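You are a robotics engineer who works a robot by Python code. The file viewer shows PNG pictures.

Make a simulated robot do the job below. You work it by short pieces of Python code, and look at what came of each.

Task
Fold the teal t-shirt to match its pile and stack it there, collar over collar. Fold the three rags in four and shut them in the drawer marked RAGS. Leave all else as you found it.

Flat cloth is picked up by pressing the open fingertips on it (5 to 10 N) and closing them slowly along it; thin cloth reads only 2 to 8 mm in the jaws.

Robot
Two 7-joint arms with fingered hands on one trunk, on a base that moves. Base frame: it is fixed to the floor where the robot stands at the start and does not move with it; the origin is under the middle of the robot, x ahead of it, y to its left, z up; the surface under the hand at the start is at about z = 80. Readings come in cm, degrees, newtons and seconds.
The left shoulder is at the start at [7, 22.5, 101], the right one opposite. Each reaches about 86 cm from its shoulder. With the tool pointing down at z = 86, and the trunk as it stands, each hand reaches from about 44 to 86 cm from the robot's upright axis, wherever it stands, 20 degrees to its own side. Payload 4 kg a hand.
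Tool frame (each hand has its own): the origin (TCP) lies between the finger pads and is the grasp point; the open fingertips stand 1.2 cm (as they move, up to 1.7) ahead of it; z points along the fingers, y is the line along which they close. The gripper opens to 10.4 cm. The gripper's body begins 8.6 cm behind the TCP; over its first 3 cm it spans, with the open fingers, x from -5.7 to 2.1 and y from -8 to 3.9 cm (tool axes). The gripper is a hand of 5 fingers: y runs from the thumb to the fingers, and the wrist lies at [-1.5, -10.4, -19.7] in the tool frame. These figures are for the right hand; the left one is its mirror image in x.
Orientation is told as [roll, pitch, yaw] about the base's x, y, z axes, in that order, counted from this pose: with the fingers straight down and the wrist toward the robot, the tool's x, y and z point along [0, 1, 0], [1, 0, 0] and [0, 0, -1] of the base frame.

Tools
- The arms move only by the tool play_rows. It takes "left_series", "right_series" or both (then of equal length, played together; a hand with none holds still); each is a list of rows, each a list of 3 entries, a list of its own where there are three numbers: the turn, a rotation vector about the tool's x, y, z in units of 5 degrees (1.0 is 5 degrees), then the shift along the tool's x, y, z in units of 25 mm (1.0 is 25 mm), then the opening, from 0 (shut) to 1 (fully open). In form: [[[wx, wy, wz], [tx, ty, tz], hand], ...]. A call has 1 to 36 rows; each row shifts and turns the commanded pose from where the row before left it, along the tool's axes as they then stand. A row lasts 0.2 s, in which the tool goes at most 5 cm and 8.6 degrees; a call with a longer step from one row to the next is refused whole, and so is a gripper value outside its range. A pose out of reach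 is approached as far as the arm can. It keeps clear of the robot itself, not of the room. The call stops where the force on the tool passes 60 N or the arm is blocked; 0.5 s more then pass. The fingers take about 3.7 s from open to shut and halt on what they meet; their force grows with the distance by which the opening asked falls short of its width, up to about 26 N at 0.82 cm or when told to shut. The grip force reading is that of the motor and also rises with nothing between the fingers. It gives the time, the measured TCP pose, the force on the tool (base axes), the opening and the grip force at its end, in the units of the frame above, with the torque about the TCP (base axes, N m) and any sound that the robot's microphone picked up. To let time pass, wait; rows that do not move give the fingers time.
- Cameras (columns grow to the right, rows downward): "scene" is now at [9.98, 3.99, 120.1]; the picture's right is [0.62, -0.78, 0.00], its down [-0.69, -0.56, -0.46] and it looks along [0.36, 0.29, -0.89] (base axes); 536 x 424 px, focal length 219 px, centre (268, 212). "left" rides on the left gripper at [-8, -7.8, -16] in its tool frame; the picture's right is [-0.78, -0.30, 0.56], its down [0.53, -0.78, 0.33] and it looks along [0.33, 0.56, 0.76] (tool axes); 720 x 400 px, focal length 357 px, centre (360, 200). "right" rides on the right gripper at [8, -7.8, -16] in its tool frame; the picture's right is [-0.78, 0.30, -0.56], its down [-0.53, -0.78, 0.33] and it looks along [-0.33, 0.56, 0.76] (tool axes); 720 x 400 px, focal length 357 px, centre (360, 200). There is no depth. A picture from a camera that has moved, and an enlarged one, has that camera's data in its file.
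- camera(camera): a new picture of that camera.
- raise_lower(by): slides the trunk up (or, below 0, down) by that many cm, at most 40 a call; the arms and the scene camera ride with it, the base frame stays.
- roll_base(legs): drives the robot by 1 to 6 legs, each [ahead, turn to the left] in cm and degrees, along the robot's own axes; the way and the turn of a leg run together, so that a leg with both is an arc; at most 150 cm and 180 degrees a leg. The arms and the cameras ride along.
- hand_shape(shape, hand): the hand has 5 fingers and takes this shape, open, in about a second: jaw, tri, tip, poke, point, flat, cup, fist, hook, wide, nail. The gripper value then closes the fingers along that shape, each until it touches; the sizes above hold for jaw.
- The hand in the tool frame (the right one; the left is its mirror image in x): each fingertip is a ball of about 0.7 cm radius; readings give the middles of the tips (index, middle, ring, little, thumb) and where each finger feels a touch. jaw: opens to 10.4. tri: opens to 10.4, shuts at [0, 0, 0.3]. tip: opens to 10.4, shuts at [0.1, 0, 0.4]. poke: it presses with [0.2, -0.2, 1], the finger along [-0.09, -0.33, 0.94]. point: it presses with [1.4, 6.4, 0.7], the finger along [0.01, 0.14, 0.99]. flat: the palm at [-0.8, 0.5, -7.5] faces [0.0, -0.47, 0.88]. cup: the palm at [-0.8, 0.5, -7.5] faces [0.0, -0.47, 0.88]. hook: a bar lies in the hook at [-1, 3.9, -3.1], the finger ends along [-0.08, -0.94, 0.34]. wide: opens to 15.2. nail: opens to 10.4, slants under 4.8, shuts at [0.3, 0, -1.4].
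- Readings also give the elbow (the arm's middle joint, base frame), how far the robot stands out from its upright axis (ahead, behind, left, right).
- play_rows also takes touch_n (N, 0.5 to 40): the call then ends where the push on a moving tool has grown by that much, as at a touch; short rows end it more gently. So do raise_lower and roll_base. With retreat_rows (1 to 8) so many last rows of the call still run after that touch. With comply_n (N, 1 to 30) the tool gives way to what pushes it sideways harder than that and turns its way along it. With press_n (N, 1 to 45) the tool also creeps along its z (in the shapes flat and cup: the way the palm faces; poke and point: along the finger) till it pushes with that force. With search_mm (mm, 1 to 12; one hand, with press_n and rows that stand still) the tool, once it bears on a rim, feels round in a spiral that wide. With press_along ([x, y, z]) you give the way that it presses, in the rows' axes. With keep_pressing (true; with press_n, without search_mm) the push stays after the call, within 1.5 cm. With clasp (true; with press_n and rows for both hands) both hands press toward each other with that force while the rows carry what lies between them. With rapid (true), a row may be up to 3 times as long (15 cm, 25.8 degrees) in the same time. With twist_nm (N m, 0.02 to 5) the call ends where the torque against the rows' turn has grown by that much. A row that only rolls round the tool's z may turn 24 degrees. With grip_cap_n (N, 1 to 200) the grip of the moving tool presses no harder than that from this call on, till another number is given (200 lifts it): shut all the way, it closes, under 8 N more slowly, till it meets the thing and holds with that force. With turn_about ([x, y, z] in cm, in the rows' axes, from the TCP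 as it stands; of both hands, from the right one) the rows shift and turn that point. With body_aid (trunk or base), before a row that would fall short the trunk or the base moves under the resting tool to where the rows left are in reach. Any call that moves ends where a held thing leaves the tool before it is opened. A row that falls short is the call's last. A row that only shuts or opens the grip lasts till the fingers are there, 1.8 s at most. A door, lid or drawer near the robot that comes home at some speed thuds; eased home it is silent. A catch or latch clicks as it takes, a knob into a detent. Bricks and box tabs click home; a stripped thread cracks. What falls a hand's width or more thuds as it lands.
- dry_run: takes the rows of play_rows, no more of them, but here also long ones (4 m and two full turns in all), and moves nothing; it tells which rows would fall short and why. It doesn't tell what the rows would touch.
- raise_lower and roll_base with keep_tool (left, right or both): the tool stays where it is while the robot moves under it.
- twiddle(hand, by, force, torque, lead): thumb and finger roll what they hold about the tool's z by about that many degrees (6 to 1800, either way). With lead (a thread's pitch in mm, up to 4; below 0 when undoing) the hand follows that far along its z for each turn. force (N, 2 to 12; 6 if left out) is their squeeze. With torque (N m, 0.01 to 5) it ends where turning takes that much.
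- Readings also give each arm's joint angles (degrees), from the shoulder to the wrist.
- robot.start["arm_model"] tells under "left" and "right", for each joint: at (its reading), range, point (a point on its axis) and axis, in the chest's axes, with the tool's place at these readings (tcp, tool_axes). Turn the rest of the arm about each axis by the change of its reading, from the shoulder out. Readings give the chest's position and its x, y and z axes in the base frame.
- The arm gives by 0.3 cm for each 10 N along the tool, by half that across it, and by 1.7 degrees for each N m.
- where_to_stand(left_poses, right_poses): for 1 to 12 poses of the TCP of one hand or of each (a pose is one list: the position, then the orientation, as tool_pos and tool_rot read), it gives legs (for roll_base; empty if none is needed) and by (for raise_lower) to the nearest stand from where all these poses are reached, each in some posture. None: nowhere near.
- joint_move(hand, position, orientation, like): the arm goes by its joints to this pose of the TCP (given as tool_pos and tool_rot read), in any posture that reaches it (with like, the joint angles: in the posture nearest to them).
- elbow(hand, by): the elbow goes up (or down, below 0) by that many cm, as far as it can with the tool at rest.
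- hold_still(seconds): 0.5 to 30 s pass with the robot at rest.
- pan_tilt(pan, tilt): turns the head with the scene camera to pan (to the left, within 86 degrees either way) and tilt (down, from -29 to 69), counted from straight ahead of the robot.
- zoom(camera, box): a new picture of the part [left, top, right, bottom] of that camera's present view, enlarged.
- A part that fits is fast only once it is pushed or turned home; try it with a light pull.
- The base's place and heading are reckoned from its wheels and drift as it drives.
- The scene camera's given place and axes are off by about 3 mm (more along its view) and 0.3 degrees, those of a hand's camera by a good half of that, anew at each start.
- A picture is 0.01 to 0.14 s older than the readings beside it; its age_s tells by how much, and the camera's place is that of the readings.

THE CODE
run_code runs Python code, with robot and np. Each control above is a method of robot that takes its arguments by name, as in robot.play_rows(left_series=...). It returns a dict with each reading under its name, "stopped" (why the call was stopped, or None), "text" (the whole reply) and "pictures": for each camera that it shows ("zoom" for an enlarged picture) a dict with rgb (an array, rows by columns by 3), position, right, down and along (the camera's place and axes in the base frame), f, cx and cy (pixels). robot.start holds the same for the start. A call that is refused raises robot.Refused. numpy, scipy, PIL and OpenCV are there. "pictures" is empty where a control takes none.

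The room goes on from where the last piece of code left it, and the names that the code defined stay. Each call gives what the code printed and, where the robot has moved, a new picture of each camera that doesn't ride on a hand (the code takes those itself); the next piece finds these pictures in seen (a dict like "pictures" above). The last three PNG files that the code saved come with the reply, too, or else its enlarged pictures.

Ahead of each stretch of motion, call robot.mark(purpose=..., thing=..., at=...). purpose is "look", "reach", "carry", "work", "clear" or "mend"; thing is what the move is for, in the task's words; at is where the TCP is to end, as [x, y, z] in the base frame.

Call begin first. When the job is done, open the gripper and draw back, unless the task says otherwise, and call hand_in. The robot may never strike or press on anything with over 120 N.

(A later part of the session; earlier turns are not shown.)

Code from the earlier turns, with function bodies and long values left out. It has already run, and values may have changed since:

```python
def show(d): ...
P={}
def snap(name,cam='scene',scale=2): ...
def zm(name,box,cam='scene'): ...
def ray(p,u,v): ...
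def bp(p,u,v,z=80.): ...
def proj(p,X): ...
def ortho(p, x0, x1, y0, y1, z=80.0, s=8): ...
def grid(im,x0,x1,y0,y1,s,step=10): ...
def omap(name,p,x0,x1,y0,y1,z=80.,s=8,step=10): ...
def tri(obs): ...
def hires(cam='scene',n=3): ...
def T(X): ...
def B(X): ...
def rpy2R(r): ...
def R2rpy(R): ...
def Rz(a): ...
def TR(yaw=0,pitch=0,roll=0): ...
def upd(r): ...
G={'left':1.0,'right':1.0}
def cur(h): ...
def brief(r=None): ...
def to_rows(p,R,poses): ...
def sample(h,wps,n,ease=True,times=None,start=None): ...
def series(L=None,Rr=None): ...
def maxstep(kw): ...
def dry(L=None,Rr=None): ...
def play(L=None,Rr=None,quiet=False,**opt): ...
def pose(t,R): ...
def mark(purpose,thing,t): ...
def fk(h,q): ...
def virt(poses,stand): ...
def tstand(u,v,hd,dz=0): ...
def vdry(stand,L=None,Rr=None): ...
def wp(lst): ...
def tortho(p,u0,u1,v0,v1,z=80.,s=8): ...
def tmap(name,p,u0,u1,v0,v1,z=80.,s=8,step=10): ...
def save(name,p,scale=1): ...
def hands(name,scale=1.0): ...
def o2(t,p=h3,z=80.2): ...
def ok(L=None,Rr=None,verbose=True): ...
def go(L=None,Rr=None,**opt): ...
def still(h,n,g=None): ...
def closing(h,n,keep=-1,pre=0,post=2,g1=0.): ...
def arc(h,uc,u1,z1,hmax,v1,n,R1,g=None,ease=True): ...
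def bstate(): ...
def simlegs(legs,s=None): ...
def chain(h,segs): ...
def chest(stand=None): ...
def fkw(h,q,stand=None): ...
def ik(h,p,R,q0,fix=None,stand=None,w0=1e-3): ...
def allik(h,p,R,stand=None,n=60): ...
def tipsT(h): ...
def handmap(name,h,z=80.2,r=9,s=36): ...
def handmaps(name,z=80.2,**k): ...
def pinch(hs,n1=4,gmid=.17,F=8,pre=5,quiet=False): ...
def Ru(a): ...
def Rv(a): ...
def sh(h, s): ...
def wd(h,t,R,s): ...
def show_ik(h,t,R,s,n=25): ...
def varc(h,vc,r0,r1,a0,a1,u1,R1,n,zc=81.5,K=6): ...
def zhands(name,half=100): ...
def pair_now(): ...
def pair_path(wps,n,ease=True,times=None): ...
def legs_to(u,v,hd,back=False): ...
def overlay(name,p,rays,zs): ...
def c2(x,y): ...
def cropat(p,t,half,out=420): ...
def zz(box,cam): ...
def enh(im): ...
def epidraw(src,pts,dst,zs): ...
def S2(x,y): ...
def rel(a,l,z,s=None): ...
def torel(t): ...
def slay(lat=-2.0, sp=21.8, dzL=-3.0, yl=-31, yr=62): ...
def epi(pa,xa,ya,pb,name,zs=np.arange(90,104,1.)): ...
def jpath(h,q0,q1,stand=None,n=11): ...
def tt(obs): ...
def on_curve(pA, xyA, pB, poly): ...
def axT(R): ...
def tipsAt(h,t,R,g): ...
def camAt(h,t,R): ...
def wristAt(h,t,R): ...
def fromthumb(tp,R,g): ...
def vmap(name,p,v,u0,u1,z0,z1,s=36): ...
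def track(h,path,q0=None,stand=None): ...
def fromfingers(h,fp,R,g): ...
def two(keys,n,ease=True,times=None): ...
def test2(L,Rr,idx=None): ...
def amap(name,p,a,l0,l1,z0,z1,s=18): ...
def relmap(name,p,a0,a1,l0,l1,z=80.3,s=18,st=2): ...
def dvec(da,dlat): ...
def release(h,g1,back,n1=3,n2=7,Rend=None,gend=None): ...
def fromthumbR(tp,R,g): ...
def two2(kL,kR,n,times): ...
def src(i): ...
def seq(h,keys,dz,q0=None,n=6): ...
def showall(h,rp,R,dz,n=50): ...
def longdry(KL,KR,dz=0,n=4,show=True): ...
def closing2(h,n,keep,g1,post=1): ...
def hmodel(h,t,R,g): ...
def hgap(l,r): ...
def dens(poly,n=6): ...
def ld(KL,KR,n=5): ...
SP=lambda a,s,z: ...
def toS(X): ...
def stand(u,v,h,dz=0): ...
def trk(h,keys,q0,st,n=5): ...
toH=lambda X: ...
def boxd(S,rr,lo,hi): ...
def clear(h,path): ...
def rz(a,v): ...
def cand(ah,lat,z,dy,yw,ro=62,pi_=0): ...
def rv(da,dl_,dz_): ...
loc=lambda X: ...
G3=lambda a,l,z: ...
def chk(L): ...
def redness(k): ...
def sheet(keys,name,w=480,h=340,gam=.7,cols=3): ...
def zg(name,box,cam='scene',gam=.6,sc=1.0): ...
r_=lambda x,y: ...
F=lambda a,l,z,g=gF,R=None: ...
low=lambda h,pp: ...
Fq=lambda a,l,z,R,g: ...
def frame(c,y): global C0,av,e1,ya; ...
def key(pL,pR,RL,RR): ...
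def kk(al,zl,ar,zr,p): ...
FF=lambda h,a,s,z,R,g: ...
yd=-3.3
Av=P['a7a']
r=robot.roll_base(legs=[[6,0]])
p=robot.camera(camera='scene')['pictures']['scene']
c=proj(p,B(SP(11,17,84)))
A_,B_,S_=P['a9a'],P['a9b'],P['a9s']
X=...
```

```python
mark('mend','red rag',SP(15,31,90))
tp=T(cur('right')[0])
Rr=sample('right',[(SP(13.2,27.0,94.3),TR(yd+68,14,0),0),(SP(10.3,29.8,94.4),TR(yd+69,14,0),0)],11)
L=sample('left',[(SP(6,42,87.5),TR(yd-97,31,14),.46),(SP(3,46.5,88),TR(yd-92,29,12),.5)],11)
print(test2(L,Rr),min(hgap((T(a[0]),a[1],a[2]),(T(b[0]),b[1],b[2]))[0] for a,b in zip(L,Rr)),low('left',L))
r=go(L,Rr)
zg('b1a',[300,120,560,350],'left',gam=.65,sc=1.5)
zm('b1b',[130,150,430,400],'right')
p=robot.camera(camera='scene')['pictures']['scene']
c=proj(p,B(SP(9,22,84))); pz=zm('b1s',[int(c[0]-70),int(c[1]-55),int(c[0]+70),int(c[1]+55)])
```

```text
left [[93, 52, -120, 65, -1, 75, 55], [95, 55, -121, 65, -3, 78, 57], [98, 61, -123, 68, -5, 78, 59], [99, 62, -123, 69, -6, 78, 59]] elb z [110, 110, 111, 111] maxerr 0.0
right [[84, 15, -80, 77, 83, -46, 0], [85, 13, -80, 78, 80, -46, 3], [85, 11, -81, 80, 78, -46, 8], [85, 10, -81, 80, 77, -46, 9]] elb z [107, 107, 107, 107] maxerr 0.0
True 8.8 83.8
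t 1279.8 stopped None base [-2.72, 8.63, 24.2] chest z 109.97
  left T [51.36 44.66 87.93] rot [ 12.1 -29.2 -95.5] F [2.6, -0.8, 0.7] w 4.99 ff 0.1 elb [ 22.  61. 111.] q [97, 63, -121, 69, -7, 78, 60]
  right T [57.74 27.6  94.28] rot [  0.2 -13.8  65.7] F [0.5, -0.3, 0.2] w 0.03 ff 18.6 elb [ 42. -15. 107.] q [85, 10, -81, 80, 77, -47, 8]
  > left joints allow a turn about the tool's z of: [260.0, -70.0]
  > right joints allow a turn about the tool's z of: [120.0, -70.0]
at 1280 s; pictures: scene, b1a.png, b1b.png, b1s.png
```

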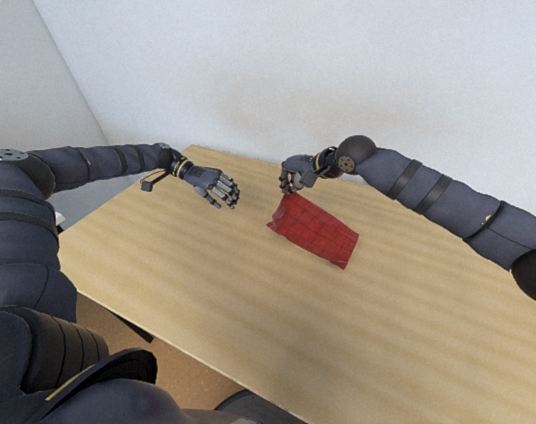

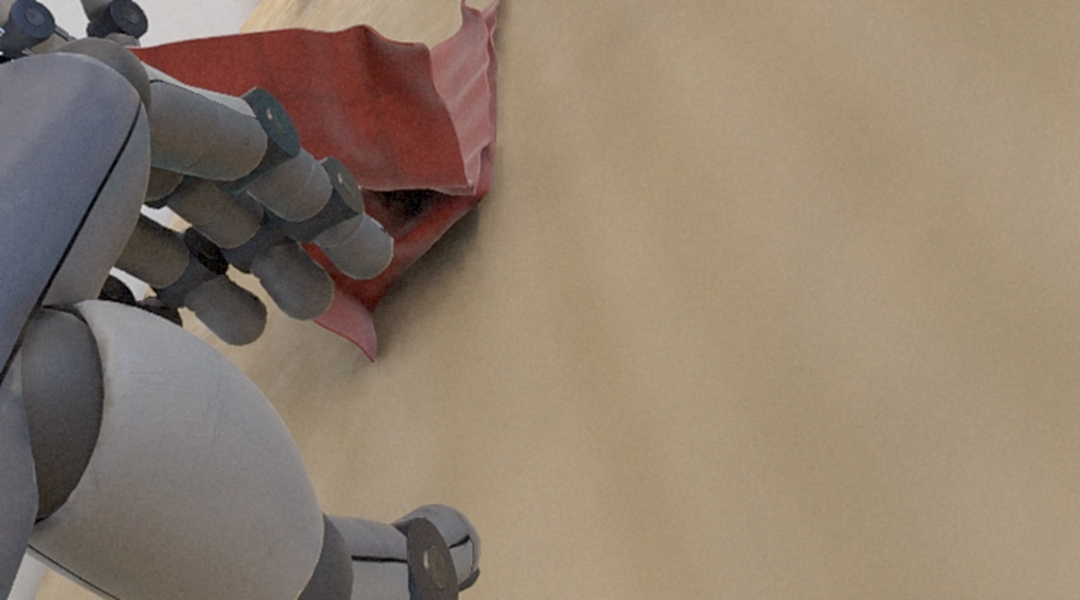

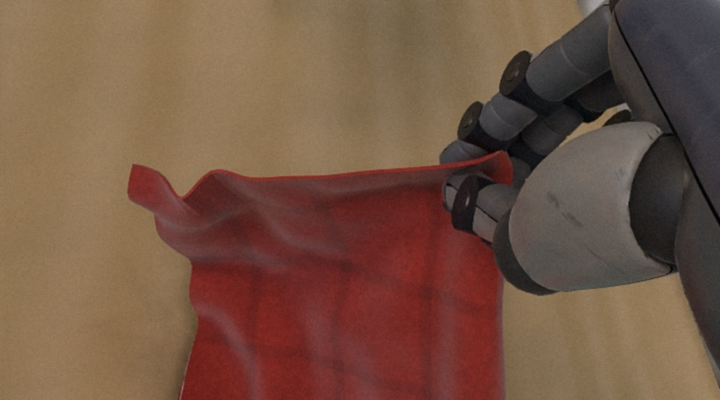

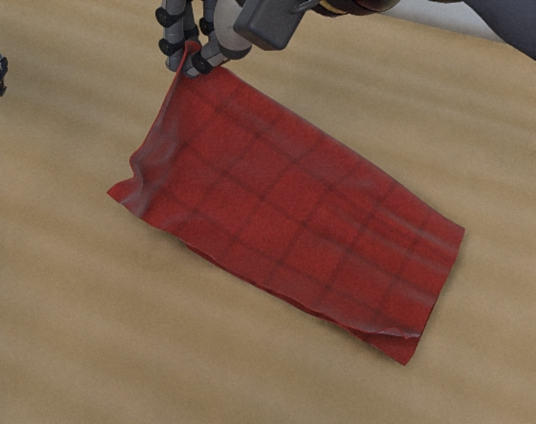

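```python
A_,B_,S_=P['b1a'],P['b1b'],P['b1s']
X=tt([(S_,107,192),(B_,133,164)]); print('Nt',X[0].round(2),toS(X[0]),np.round(X[1],0).tolist(),'left px',proj(A_,B(X[0]))*1.5); Nt=X[0]
for nm,xy,z in [('NRb',(405,365),80.2),('FR',(465,229),80.9),('hem',(190,250),80.3),('hem',(260,292),80.3)]:
    X=T(bp(S_,*xy,z)); print(nm,X.round(1),toS(X))
for xy in [(375,360),(372,312),(410,268),(450,228),(485,198),(495,150)]:
    print(xy,[toS(T(bp(A_,xy[0]/1.5,xy[1]/1.5,z))).tolist() for z in (80.2,81,82)])
print([toS(t) for t in tipsT('right')]); print([toS(t) for t in tipsT('left')])
print('cam',toS(T(A_['position'])))
zg('b1c',[350,150,490,280],'left',gam=.55,sc=1.4)
```

```text
Nt [48.46 29.78 88.86] [ 1.05 31.5  88.86] [[2.0, 2.0], [2.0, -7.0]] left px [417.59  10.61]
NRb [49.8  7.8 80.2] [ 3.65  9.66 80.2 ]
FR [63.5  6.  80.9] [17.46  8.63 80.9 ]
hem [52.9 25.  80.3] [ 5.74 26.96 80.3 ]
hem [51.4 18.8 80.3] [ 4.59 20.72 80.3 ]
(375, 360) [[13.13, 32.18, 80.2], [12.11, 33.58, 81.0], [10.83, 35.34, 82.0]]
(372, 312) [[13.57, 28.73, 80.2], [12.53, 30.3, 81.0], [11.23, 32.27, 82.0]]
(410, 268) [[11.08, 27.92, 80.2], [10.16, 29.53, 81.0], [9.01, 31.55, 82.0]]
(450, 228) [[8.53, 27.55, 80.2], [7.74, 29.18, 81.0], [6.75, 31.23, 82.0]]
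(485, 198) [[6.42, 27.6, 80.2], [5.73, 29.23, 81.0], [4.87, 31.27, 82.0]]
(495, 150) [[5.57, 24.65, 80.2], [4.93, 26.43, 81.0], [4.12, 28.65, 82.0]]
[array([10.17, 30.97, 94.06]), array([11.6 , 29.9 , 94.04]), array([13.07, 28.97, 94.24]), array([14.42, 28.3 , 95.46]), array([10.24, 29.71, 94.16])]
[array([ 2.51, 43.45, 89.07]), array([ 4.24, 43.58, 89.26]), array([ 5.68, 43.84, 90.07]), array([ 6.89, 44.23, 91.39]), array([ 3.28, 49.29, 86.01])]
cam [-7.51 60.6  96.38]
at 1280 s; pictures: b1c.png
```

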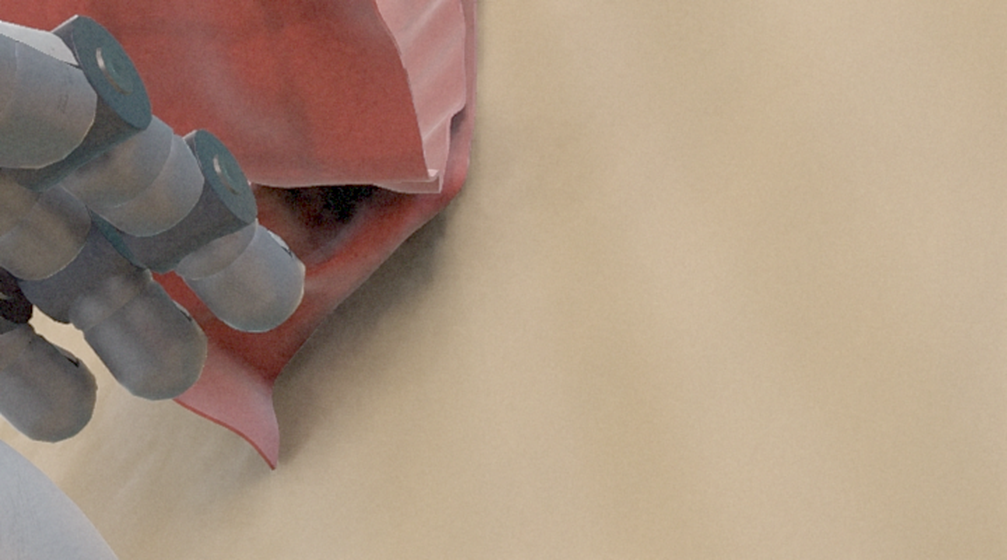

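```python
Rr=sample('right',[(SP(12.8,29.6,92.4),TR(yd+67,13,-3),0),(SP(15.3,30.6,90.0),TR(yd+63,12,-6),0)],10)
print(test2(None,Rr))
r=go(None,Rr)
zg('b2a',[300,120,560,350],'left',gam=.65,sc=1.5)
zm('b2b',[130,150,430,400],'right')
p=robot.camera(camera='scene')['pictures']['scene']
c=proj(p,B(SP(10,23,84))); pz=zm('b2s',[int(c[0]-70),int(c[1]-55),int(c[0]+70),int(c[1]+55)])
```

```text
right [[84, 10, -82, 79, 75, -46, 9], [84, 8, -84, 75, 71, -45, 11], [84, 6, -85, 72, 68, -45, 13], [84, 5, -85, 71, 66, -45, 14]] elb z [107, 106, 106, 106] maxerr 0.0
True
t 1282.4 stopped None base [-2.72, 8.63, 24.2] chest z 109.97
  left T [51.38 44.69 87.9 ] rot [ 12.1 -29.2 -95.6] F [1.2, -1.1, 0.9] w 4.99 ff 0.0 elb [ 22.  61. 111.] q [99, 62, -124, 69, -6, 78, 59]
  right T [62.63 27.98 90.01] rot [ -5.8 -12.1  59.8] F [1.9, -0.2, 0.9] w 0.04 ff 18.1 elb [ 42. -12. 107.] q [84, 5, -86, 71, 67, -44, 14]
  > right joints allow a turn about the tool's z of: [90.0, -60.0]
at 1283 s; pictures: scene, b2a.png, b2b.png, b2s.png
```

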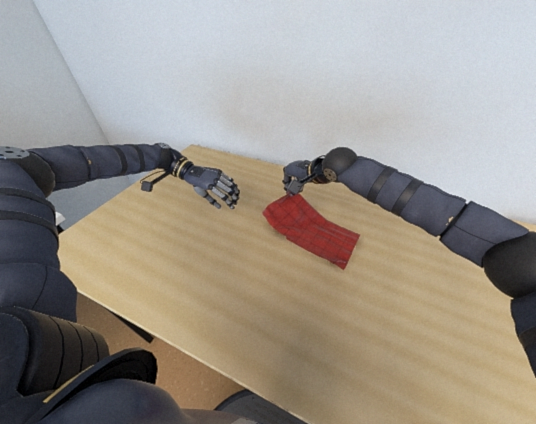

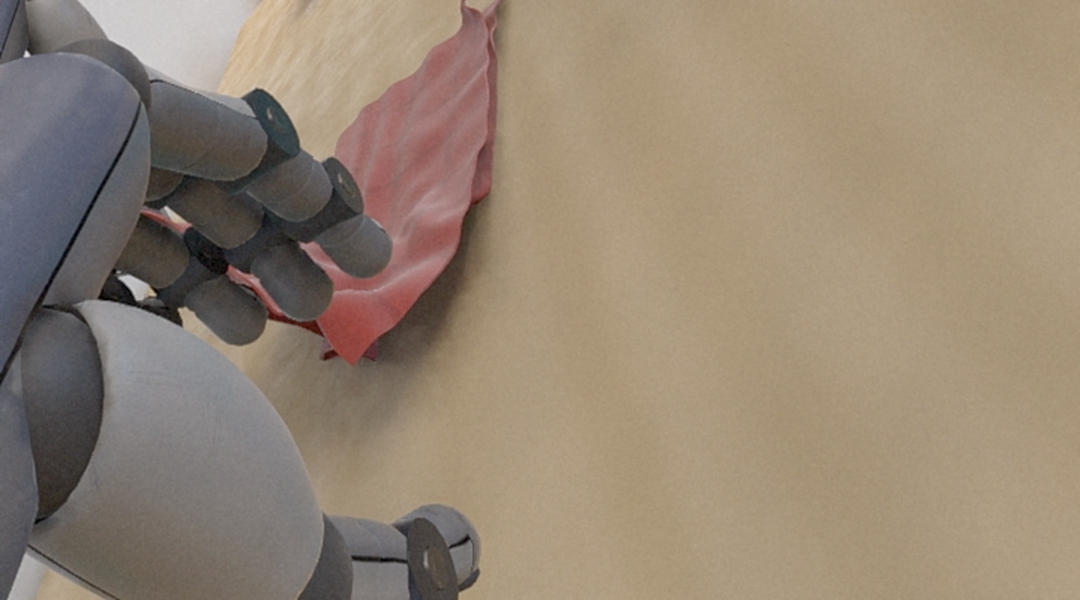

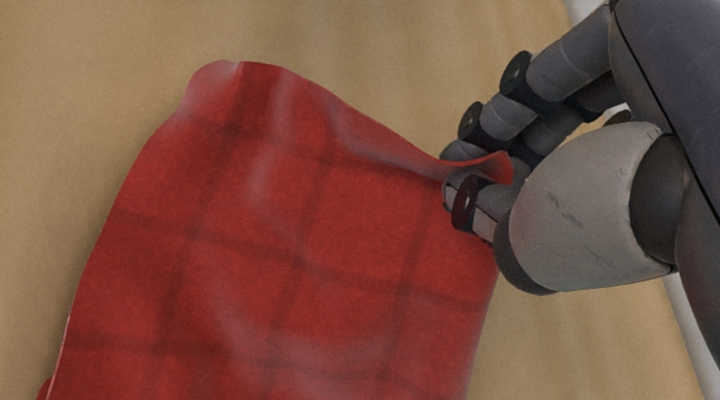

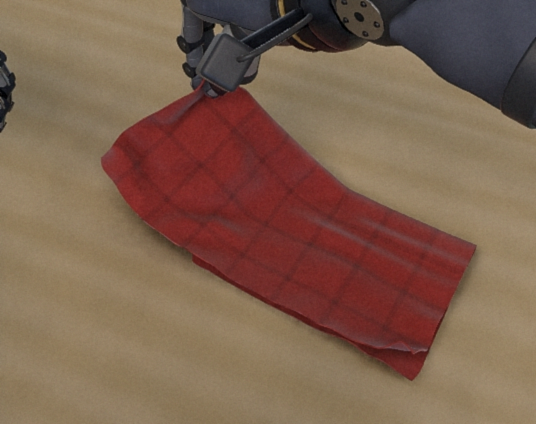

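```python
A_,B_,S_=P['b2a'],P['b2b'],P['b2s']
X=tt([(A_,354/1.5,365/1.5),(S_,101,160)]); print('Nt',X[0].round(2),toS(X[0]),np.round(X[1],0).tolist(),'right px',proj(B_,B(X[0]))); Nt=X[0]
for xy in [(377,360),(323,360),(322,333)]:
    print(xy,[toS(T(bp(A_,xy[0]/1.5,xy[1]/1.5,z))).tolist() for z in (80.2,81,82)])
zg('b2c',[340,210,430,280],'left',gam=.5,sc=1.5)
zg('b2d',[310,170,450,290],'left',gam=.5,sc=1.5)
```

```text
Nt [57.43 35.5  83.59] [ 9.68 37.71 83.59] [[3.0, -0.0], [0.0, -2.0]] right px [233.06  51.12]
(377, 360) [[12.97, 32.35, 80.2], [11.96, 33.75, 81.0], [10.69, 35.5, 82.0]]
(323, 360) [[16.92, 29.23, 80.2], [15.72, 30.78, 81.0], [14.2, 32.73, 82.0]]
(322, 333) [[17.32, 27.04, 80.2], [16.09, 28.71, 81.0], [14.55, 30.79, 82.0]]
at 1283 s; pictures: b2c.png, b2d.png
```

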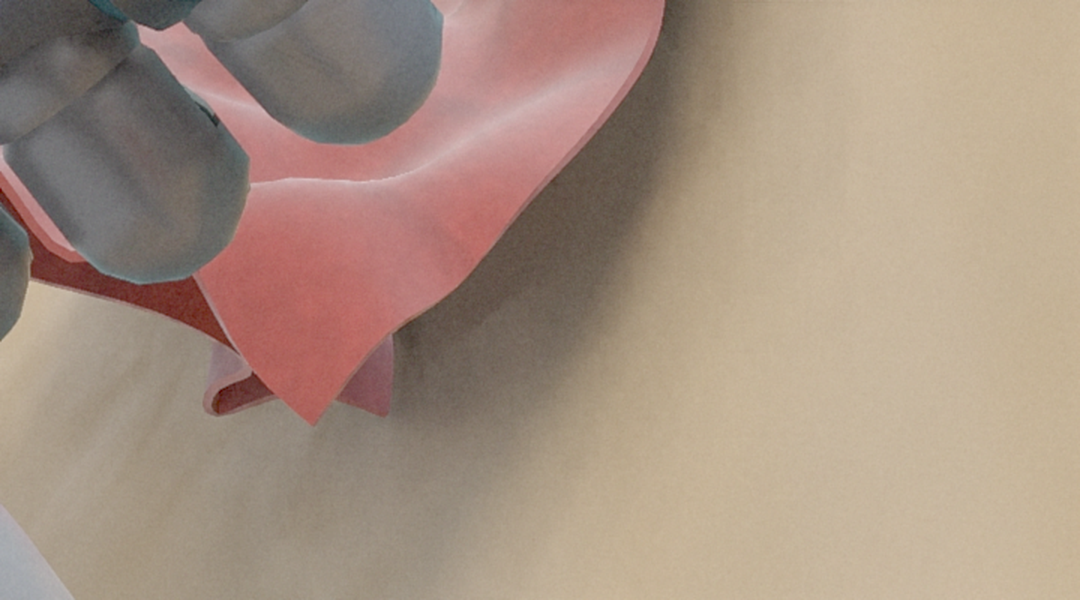

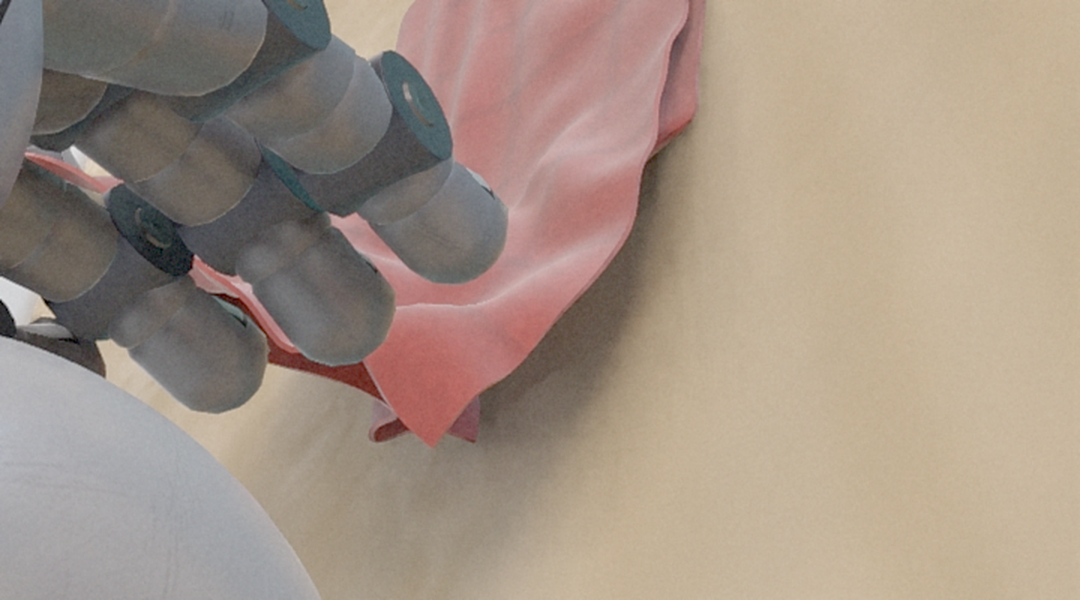

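```python
Rr=sample('right',[(SP(19.3,26.8,90.4),TR(yd+58,12,-6),0)],10)
L=sample('left',[(SP(8.5,44,86.3),TR(yd-106,33,18),.6)],10)
print(test2(L,Rr),low('left',L))
r=go(L,Rr)
zg('b3a',[300,150,560,380],'left',gam=.6,sc=1.5)
zm('b3b',[130,130,430,380],'right')
p=robot.camera(camera='scene')['pictures']['scene']
c=proj(p,B(SP(12,23,84))); pz=zm('b3s',[int(c[0]-70),int(c[1]-55),int(c[0]+70),int(c[1]+55)])
```

```text
left [[96, 58, -123, 63, -4, 81, 56], [91, 52, -121, 54, -1, 88, 52], [88, 47, -119, 46, 0, 93, 50], [87, 44, -119, 41, 1, 96, 49]] elb z [110, 109, 108, 107] maxerr 0.01
right [[84, 6, -86, 70, 67, -44, 14], [84, 7, -85, 69, 67, -44, 13], [84, 8, -85, 69, 68, -44, 13], [84, 8, -85, 68, 68, -44, 13]] elb z [106, 106, 106, 106] maxerr 0.0
True 83.2
t 1285.4 stopped None base [-2.72, 8.63, 24.2] chest z 109.97
  left T [56.62 41.85 86.26] rot [  17.4  -33.  -108.7] F [-1.0, -1.3, 0.1] w 6.13 ff 0.1 elb [ 30.  55. 108.] q [86, 44, -118, 41, 0, 95, 50]
  right T [66.45 24.12 90.48] rot [ -6.6 -12.2  54.9] F [-0.2, 0.9, 0.4] w 0.04 ff 18.1 elb [ 42. -14. 107.] q [84, 8, -85, 68, 67, -44, 13]
  > left joints allow a turn about the tool's z of: [240.0, -100.0]
  > right joints allow a turn about the tool's z of: [100.0, -50.0]
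at 1286 s; pictures: scene, b3a.png, b3b.png, b3s.png
```

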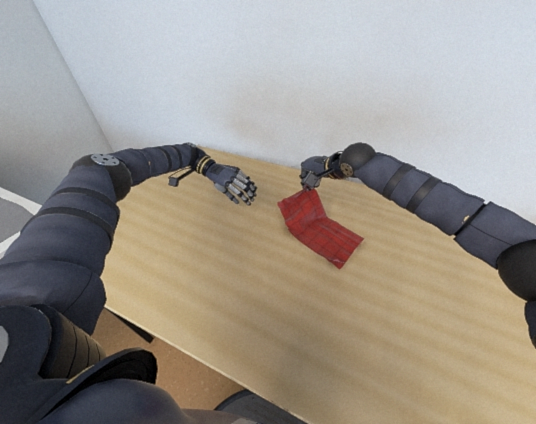

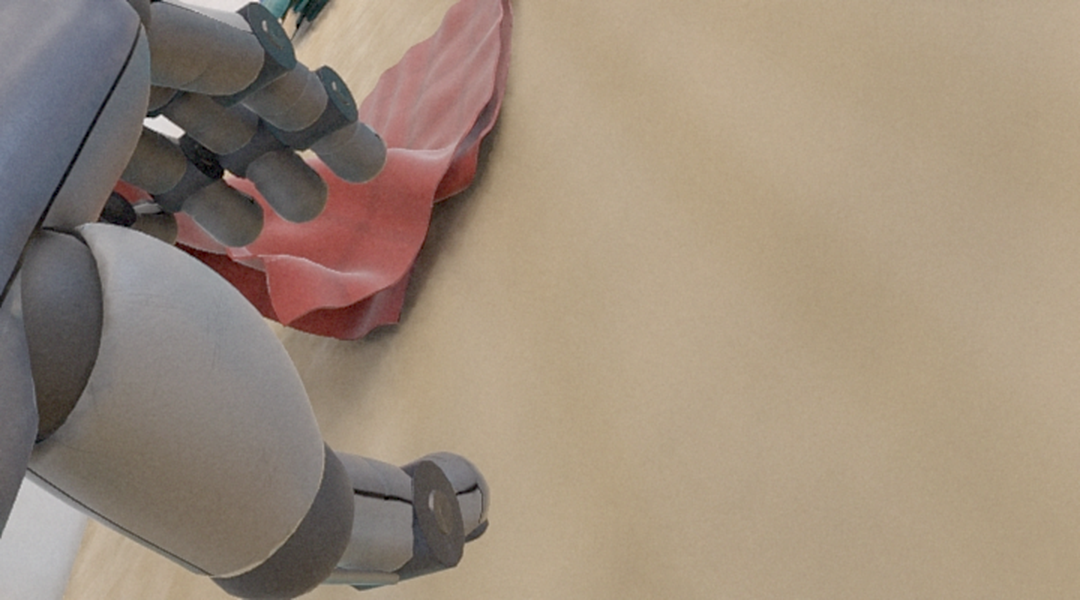

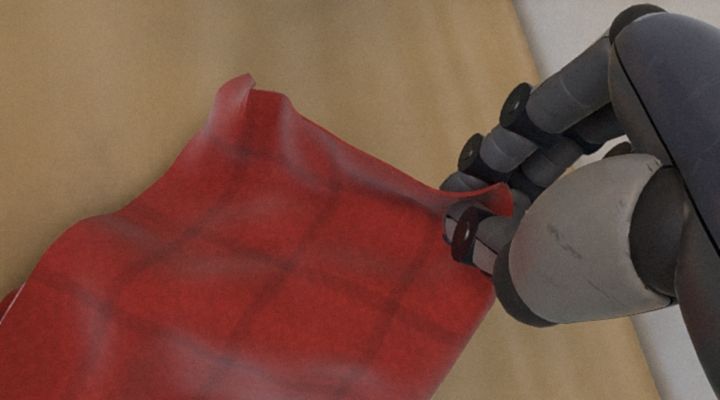

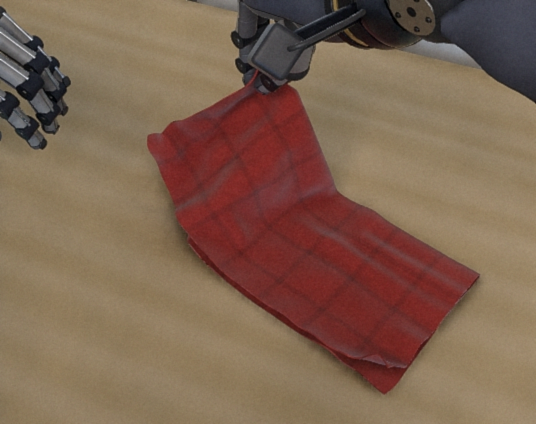

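```python
A_,B_,S_=P['b3a'],P['b3b'],P['b3s']
X=tt([(A_,283/1.5,325/1.5),(S_,148,136),(B_,250,73)]); print('Nt',X[0].round(2),toS(X[0]),np.round(X[1],0).tolist()); Nt=X[0]
X=tt([(A_,267/1.5,256/1.5),(S_,171,123),(B_,287,95)]); print('pleat',toS(X[0]),np.round(X[1],0).tolist())
for xy in [(399,322),(355,339),(320,335),(285,326),(405,285),(440,200),(472,182)]:
    print(xy,[toS(T(bp(A_,xy[0]/1.5,xy[1]/1.5,z))).tolist() for z in (80.2,81,82)])
for nm,xy,z in [('NRb',(386,393),80.2),('FR',(479,275),80.9),('hem',(191,245),80.3),('hem',(260,305),80.3),('kink',(337,192),81)]:
    X=T(bp(S_,*xy,z)); print(nm,X.round(1),toS(X))
topB=[(254,90),(270,91),(287,95),(296,110),(330,132),(380,162),(430,188)]
print([toS(t) for t in tipsT('right')]); print([toS(t) for t in tipsT('left')]); print('cam',toS(T(A_['position'])))
zg('b3c',[325,210,445,300],'left',gam=.5,sc=1.5)
```

```text
Nt [62.89 32.54 84.44] [15.3  35.08 84.44] [[7.0, -2.0], [1.0, 0.0], [8.0, -6.0]]
pleat [15.26 33.03 86.25] [[-8.0, 2.0], [1.0, 5.0], [-3.0, -3.0]]
(399, 322) [[15.02, 31.67, 80.2], [14.08, 33.49, 81.0], [12.91, 35.75, 82.0]]
(355, 339) [[17.75, 29.63, 80.2], [16.64, 31.58, 81.0], [15.25, 34.0, 82.0]]
(320, 335) [[20.36, 26.38, 80.2], [19.09, 28.53, 81.0], [17.49, 31.21, 82.0]]
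(285, 326) [[23.65, 21.87, 80.2], [22.17, 24.3, 81.0], [20.32, 27.34, 82.0]]
(405, 285) [[14.54, 29.77, 80.2], [13.64, 31.7, 81.0], [12.5, 34.12, 82.0]]
(440, 200) [[12.03, 26.56, 80.2], [11.28, 28.7, 81.0], [10.34, 31.37, 82.0]]
(472, 182) [[10.21, 27.9, 80.2], [9.57, 29.95, 81.0], [8.78, 32.52, 82.0]]
NRb [49.6  8.8 80.2] [ 3.35 10.63 80.2 ]
FR [62.5  4.5 80.9] [16.53  7.09 80.9 ]
hem [56.5 26.  80.3] [ 9.26 28.14 80.3 ]
hem [53.1 19.1 80.3] [ 6.25 21.05 80.3 ]
kink [66.7 16.7 81. ] [20.01 19.48 81.  ]
[array([19.33, 28.01, 90.16]), array([20.5 , 26.66, 90.35]), array([21.71, 25.47, 90.76]), array([22.78, 24.63, 92.15]), array([19.13, 26.78, 90.35])]
[array([ 7.12, 40.7 , 87.87]), array([ 8.81, 40.66, 88.3 ]), array([10.23, 40.66, 88.99]), array([11.41, 40.93, 90.57]), array([ 9.5 , 47.05, 83.94])]
cam [ 0.15 60.41 92.88]
at 1286 s; pictures: b3c.png
```

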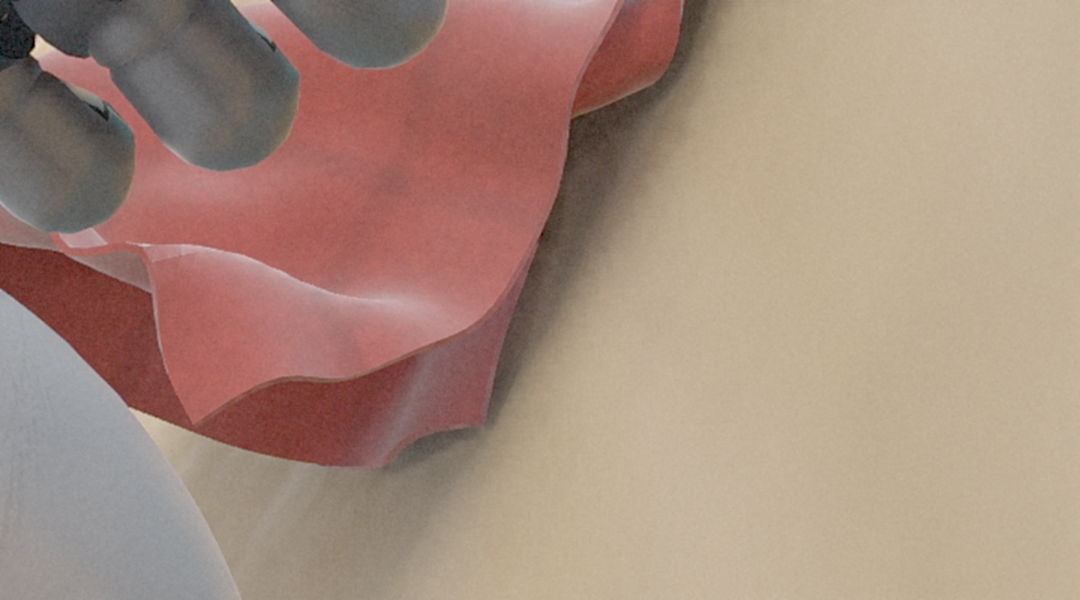

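```python
mark('mend','red rag',SP(11.5,32,99))
Rr=sample('right',[(SP(17,29,94.5),TR(yd+63,16,-2),0),(SP(11.5,32,99),TR(yd+70,20,0),0)],14)
L=sample('left',[(SP(4.5,47,90),TR(yd-100,33,16),.6)],14)
print(test2(L,Rr),low('left',L))
r=go(L,Rr)
zg('b4a',[280,90,560,350],'left',gam=.6,sc=1.5)
zm('b4b',[130,130,430,400],'right')
p=robot.camera(camera='scene')['pictures']['scene']
c=proj(p,B(SP(9,24,88))); pz=zm('b4s',[int(c[0]-70),int(c[1]-55),int(c[0]+70),int(c[1]+60)])
```

```text
left [[88, 47, -118, 46, 0, 93, 51], [91, 52, -119, 52, -1, 91, 53], [94, 56, -120, 56, -2, 90, 54], [95, 57, -120, 58, -3, 89, 55]] elb z [108, 109, 110, 110] maxerr 0.0
right [[85, 8, -82, 69, 72, -44, 9], [85, 8, -79, 72, 77, -44, 5], [86, 8, -78, 75, 78, -44, 5], [86, 8, -77, 77, 79, -44, 6]] elb z [107, 107, 108, 108] maxerr 0.0
True 83.2
t 1288.9 stopped None base [-2.72, 8.63, 24.2] chest z 110.01
  left T [52.74 45.12 90.  ] rot [  16.3  -33.2 -103.7] F [0.3, -2.1, -0.8] w 6.14 ff 0.2 elb [ 24.  60. 110.] q [94, 57, -119, 57, -3, 90, 55]
  right T [58.96 29.67 99.04] rot [  0.6 -20.   66.2] F [1.0, 0.2, 0.3] w 0.03 ff 17.7 elb [ 42. -14. 108.] q [86, 8, -77, 77, 79, -44, 6]
  > left joints allow a turn about the tool's z of: [250.0, -80.0]
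  > right joints allow a turn about the tool's z of: [110.0, -60.0]
at 1290 s; pictures: scene, b4a.png, b4b.png, b4s.png
```

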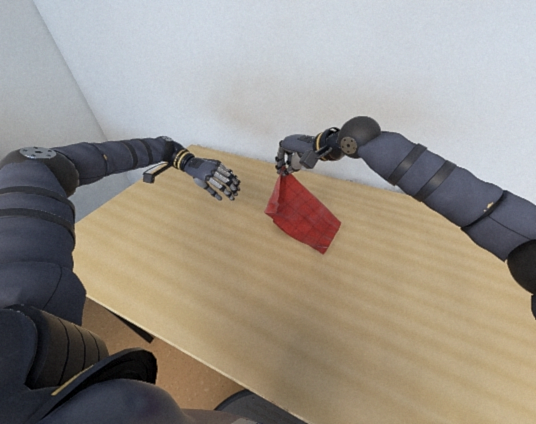

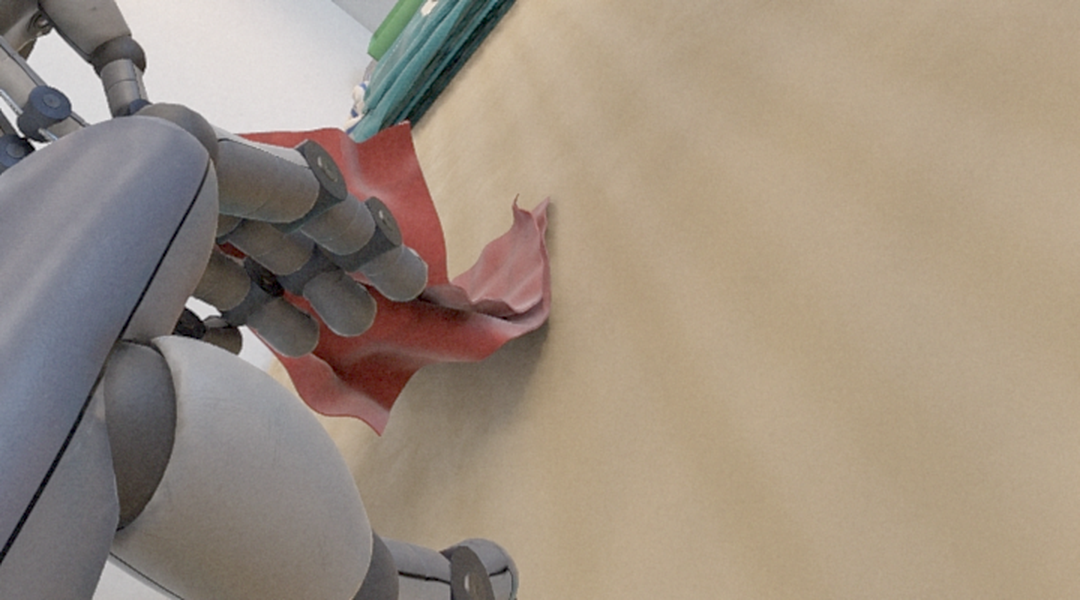

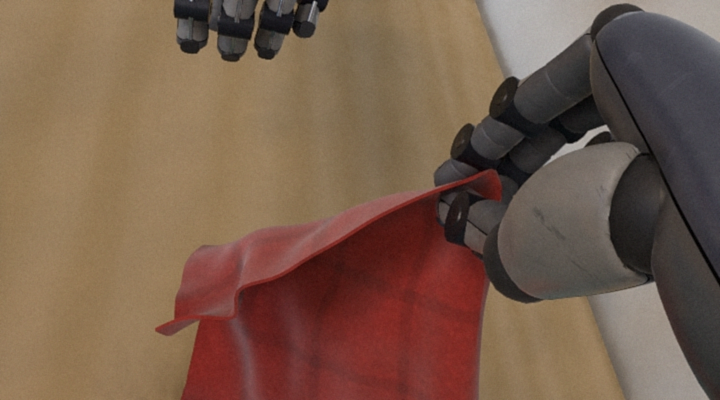

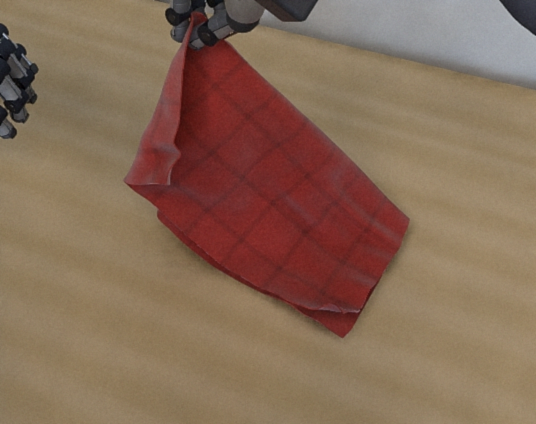

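```python
A_,B_,S_=P['b4a'],P['b4b'],P['b4s']
X=tt([(A_,409/1.5,123/1.5),(S_,169,184),(B_,156,331)]); print('Nt',X[0].round(2),toS(X[0]),np.round(X[1],0).tolist()); Nt=X[0]
X=tt([(A_,448/1.5,283/1.5),(S_,124,180),(B_,200,247)]); print('bend',toS(X[0]),np.round(X[1],0).tolist())
for xy in [(381,435),(415,370),(480,360),(320,413)]:
    print(xy,[toS(T(bp(A_,xy[0]/1.5,xy[1]/1.5,z))).tolist() for z in (82,84,85,86,87)])
for nm,xy,z in [('NRb',(343,337),80.2),('FR',(410,221),80.9),('hem',(158,215),80.3),('hem',(230,275),80.3)]:
    X=T(bp(S_,*xy,z)); print(nm,X.round(1),toS(X))
print([toS(t) for t in tipsT('right')]); print([toS(t) for t in tipsT('left')]); print('cam',toS(T(A_['position'])))
zg('b4c',[300,210,450,300],'right',gam=.6,sc=1.2)
```

```text
Nt [51.07 28.   91.77] [ 3.76 29.86 91.77] [[2.0, -1.0], [3.0, 2.0], [5.0, -9.0]]
bend [ 6.14 35.08 87.56] [[4.0, -4.0], [1.0, 3.0], [12.0, -6.0]]
(381, 435) [[19.14, 27.4, 82.0], [15.87, 32.19, 84.0], [14.23, 34.59, 85.0], [12.59, 36.98, 86.0], [10.95, 39.38, 87.0]]
(415, 370) [[16.37, 24.38, 82.0], [13.47, 29.58, 84.0], [12.02, 32.18, 85.0], [10.57, 34.78, 86.0], [9.12, 37.38, 87.0]]
(480, 360) [[11.01, 29.65, 82.0], [8.83, 34.14, 84.0], [7.75, 36.38, 85.0], [6.66, 38.63, 86.0], [5.57, 40.87, 87.0]]
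(320, 413) [[27.5, 16.94, 82.0], [23.09, 23.15, 84.0], [20.89, 26.25, 85.0], [18.68, 29.36, 86.0], [16.48, 32.46, 87.0]]
NRb [52.4 14.  80.2] [ 5.89 15.99 80.2 ]
FR [66.1 11.9 80.9] [19.66 14.63 80.9 ]
hem [58.1 32.  80.3] [10.52 34.28 80.3 ]
hem [54.4 23.9 80.3] [ 7.31 26.01 80.3 ]
[array([11.26, 33.12, 98.93]), array([12.71, 32.07, 98.84]), array([14.18, 31.14, 98.99]), array([ 15.5 ,  30.35, 100.19]), array([11.35, 31.86, 98.9 ])]
[array([ 3.34, 43.65, 91.63]), array([ 5.03, 43.74, 92.03]), array([ 6.46, 43.85, 92.7 ]), array([ 7.64, 44.21, 94.26]), array([ 5.15, 50.17, 87.66])]
cam [-5.03 62.77 96.76]
at 1290 s; pictures: b4c.png
```

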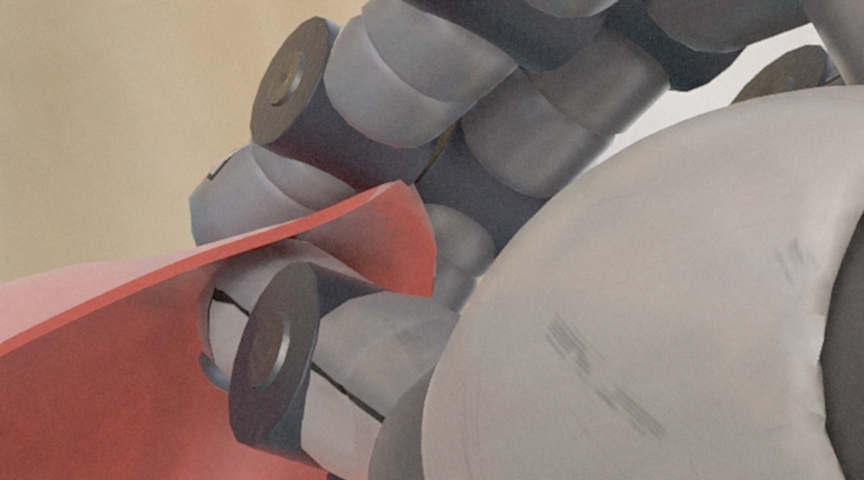

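```python
Rn=TR(yd+70,28,-32); print(axT(Rn).T.round(2))
Rr=sample('right',[(SP(11.5,31.5,99.3),Rn,0)],8)
print(test2(None,Rr),min(hgap((T(cur('left')[0]),cur('left')[1],G['left']),(T(b[0]),b[1],b[2]))[0] for b in Rr))
r=go(None,Rr)
zg('b5a',[280,90,560,350],'left',gam=.6,sc=1.5)
zm('b5b',[130,130,430,400],'right')
p=robot.camera(camera='scene')['pictures']['scene']
c=proj(p,B(SP(9,24,88))); pz=zm('b5s',[int(c[0]-70),int(c[1]-55),int(c[0]+70),int(c[1]+60)])
```

```text
[[-0.68  0.56 -0.47]
 [ 0.35  0.81  0.47]
 [ 0.64  0.16 -0.75]]
right [[86, 10, -80, 86, 58, -44, 21], [85, 9, -80, 92, 39, -49, 30], [83, 8, -82, 96, 24, -55, 36], [82, 8, -82, 96, 22, -56, 37]] elb z [108, 107, 106, 105] maxerr 0.01
True 10.8
t 1292.0 stopped None base [-2.72, 8.63, 24.2] chest z 110.05
  left T [52.74 45.11 89.99] rot [  16.3  -33.2 -103.7] F [0.1, -2.1, -0.7] w 6.14 ff 0.0 elb [ 24.  60. 110.] q [94, 57, -119, 57, -3, 90, 55]
  right T [58.82 29.17 99.38] rot [-32.4 -27.9  67. ] F [-1.0, 1.0, -0.1] w 0.03 ff 18.3 elb [ 42. -14. 107.] q [85, 8, -85, 96, 22, -55, 40]
  > right joints allow a turn about the tool's z of: [80.0, -120.0]
at 1292 s; pictures: scene, b5a.png, b5b.png, b5s.png
```

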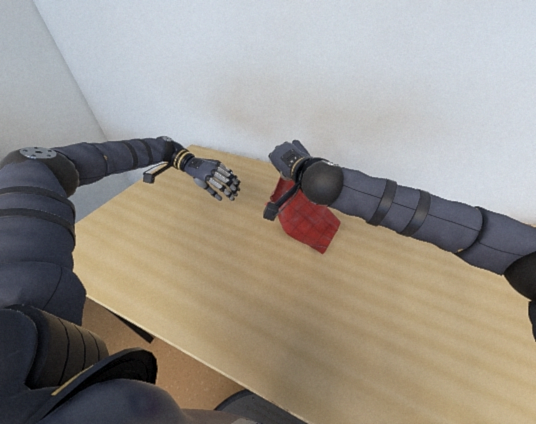

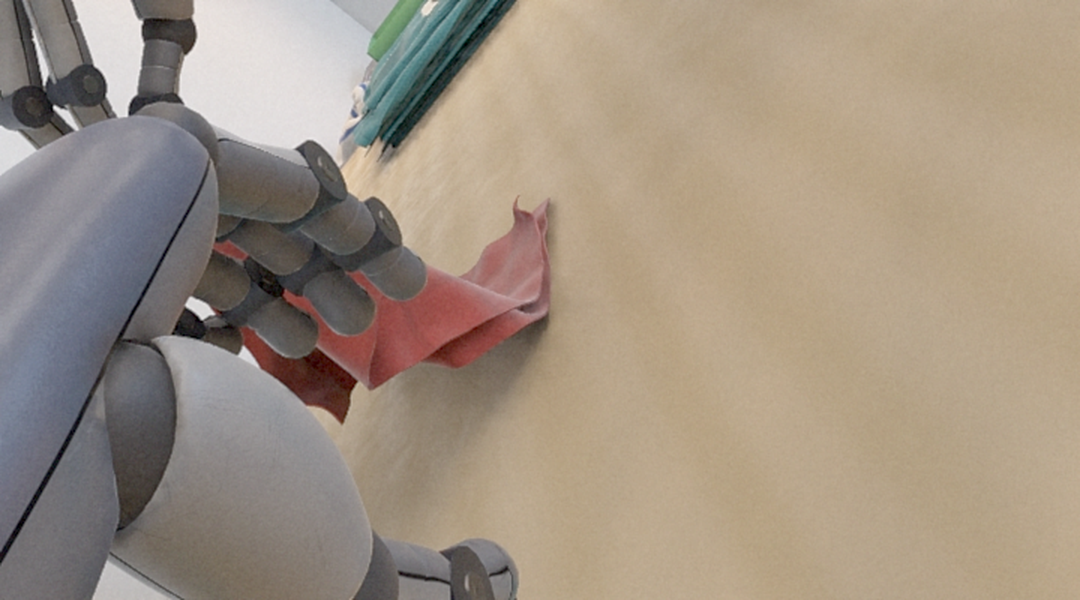

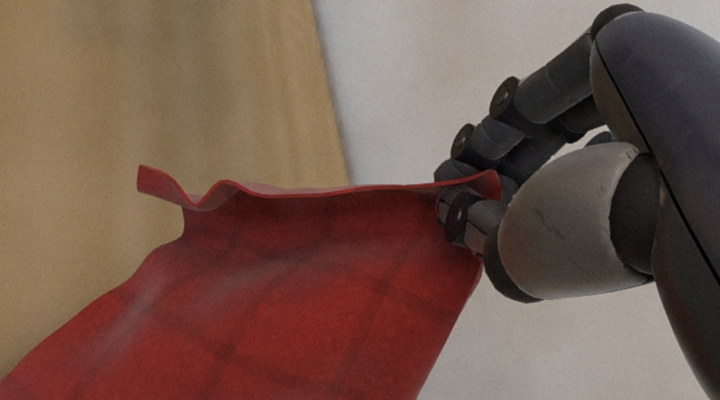

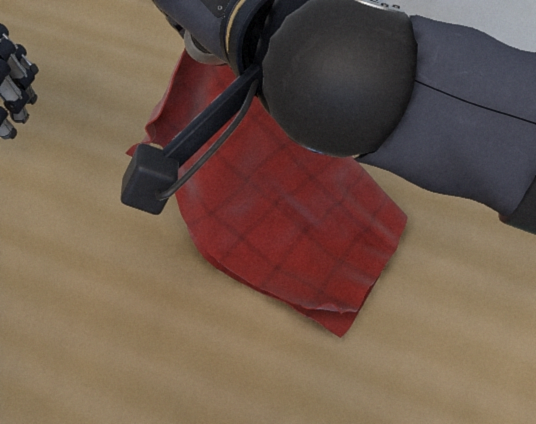

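```python
A_,B_,S_=P['b5a'],P['b5b'],P['b5s']
X=tt([(S_,125,153),(B_,139,165)]); print('Nt',X[0].round(2),toS(X[0]),np.round(X[1],0).tolist(),'left px',proj(A_,B(X[0]))*1.5); Nt=X[0]
X=tt([(A_,371/1.5,390/1.5),(B_,182,238)]); print('bend',toS(X[0]),np.round(X[1],0).tolist())
for xy in [(343,424),(371,390),(455,367),(310,405)]:
    print(xy,[toS(T(bp(A_,xy[0]/1.5,xy[1]/1.5,z))).tolist() for z in (84,85,86,87,88)])
print([toS(t) for t in tipsT('right')]); print('camR',toS(T(B_['position'])))
zg('b5c',[320,180,460,300],'left',gam=.5,sc=1.5)
```

```text
Nt [57.57 34.96 86.65] [ 9.84 37.19 86.65] [[-1.0, 3.0], [6.0, -1.0]] left px [410.79 384.6 ]
bend [12.43 34.51 86.46] [[5.0, -0.0], [9.0, -2.0]]
(343, 424) [[19.86, 27.39, 84.0], [17.91, 30.16, 85.0], [15.96, 32.94, 86.0], [14.01, 35.71, 87.0], [12.06, 38.49, 88.0]]
(371, 390) [[17.42, 26.94, 84.0], [15.66, 29.75, 85.0], [13.9, 32.56, 86.0], [12.14, 35.37, 87.0], [10.38, 38.18, 88.0]]
(455, 367) [[10.44, 32.79, 84.0], [9.23, 35.14, 85.0], [8.02, 37.49, 86.0], [6.81, 39.84, 87.0], [5.59, 42.19, 88.0]]
(310, 405) [[24.85, 20.5, 84.0], [22.51, 23.82, 85.0], [20.17, 27.13, 86.0], [17.82, 30.45, 87.0], [15.48, 33.76, 88.0]]
[array([11.51, 32.63, 99.15]), array([12.52, 31.32, 99.82]), array([ 13.47,  30.14, 100.7 ]), array([ 13.79,  29.25, 102.4 ]), array([11.31, 31.38, 99.16])]
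camR [ -6.82  26.05 103.82]
at 1292 s; pictures: b5c.png
```

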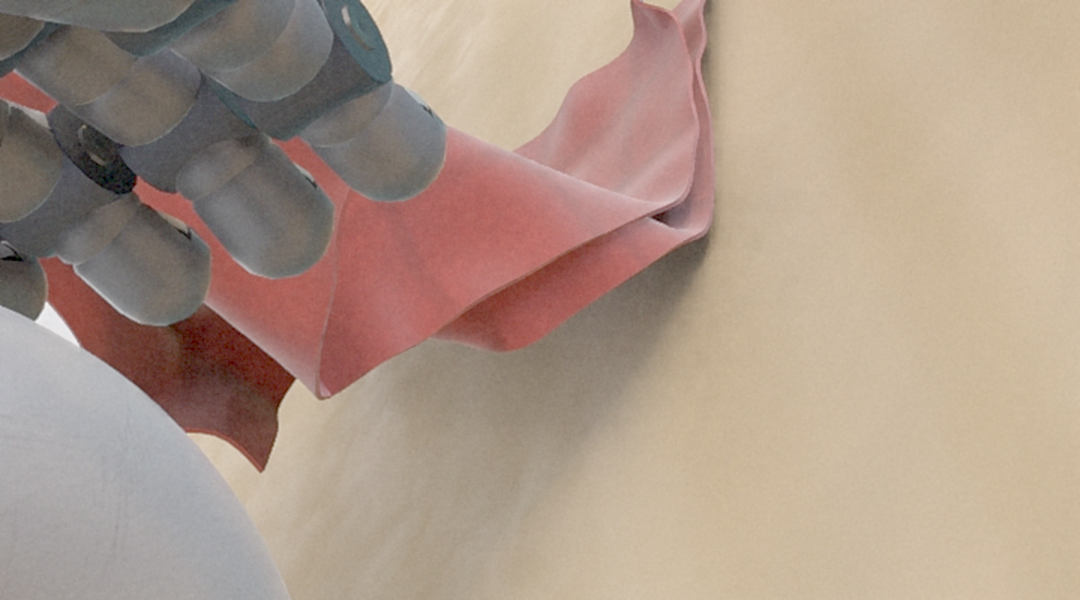

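```python
X=tt([(S_,125,153),(A_,343/1.5,424/1.5)]); print('Nb?',toS(X[0]),np.round(X[1],0).tolist(),'right px',proj(B_,B(X[0])))
print(on_curve(B_,(139,165),A_,[(371/1.5,390/1.5),(378/1.5,292/1.5),(385/1.5,230/1.5)]))
o=on_curve(B_,(139,165),A_,[(371/1.5,390/1.5),(378/1.5,292/1.5),(385/1.5,230/1.5)]); print(toS(o[1]),proj(S_,B(o[1])))
for xy in [(137,189),(183,207),(182,238),(155,250),(135,280),(80,315),(30,360)]:
    o=on_curve(B_,xy,A_,np.array([(385,230),(378,292),(371,390),(425,360),(450,340),(500,315),(540,295),(545,260)])/1.5); print(xy,round(o[0],1),toS(o[1]),o[2]*1.5)
c=proj(seen['scene'],B(SP(9,35,90))); zg('b5d',[int(c[0]-22),int(c[1]-24),int(c[0]+30),int(c[1]+24)],gam=.7,sc=1.6)
zg('b5e',[180,190,360,330],'right',gam=.55,sc=1.4)
```

```text
Nb? [11.53 37.87 86.96] [[2.0, -14.0], [22.0, -3.0]] right px [182.45 157.73]
(np.float64(15.899999999999999), array([53.79, 32.71, 90.52]), array([257., 153.]))
[ 6.2  34.72 90.52] [128.84 156.51]
(137, 189) 0.6 [ 9.56 36.04 86.56] [418.5 364.5]
(183, 207) 0.1 [ 9.54 34.5  88.75] [376.5 312. ]
(182, 238) 0.0 [ 9.03 33.05 89.15] [379.5 280.5]
(155, 250) 0.5 [11.13 33.91 85.88] [409.5 369. ]
(135, 280) 0.4 [10.78 32.84 85.22] [427.5 357. ]
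(80, 315) 0.7 [ 9.29 31.73 84.34] [465. 333.]
(30, 360) 0.7 [ 8.38 30.49 83.31] [496.5 316.5]
at 1292 s; pictures: b5d.png, b5e.png
```

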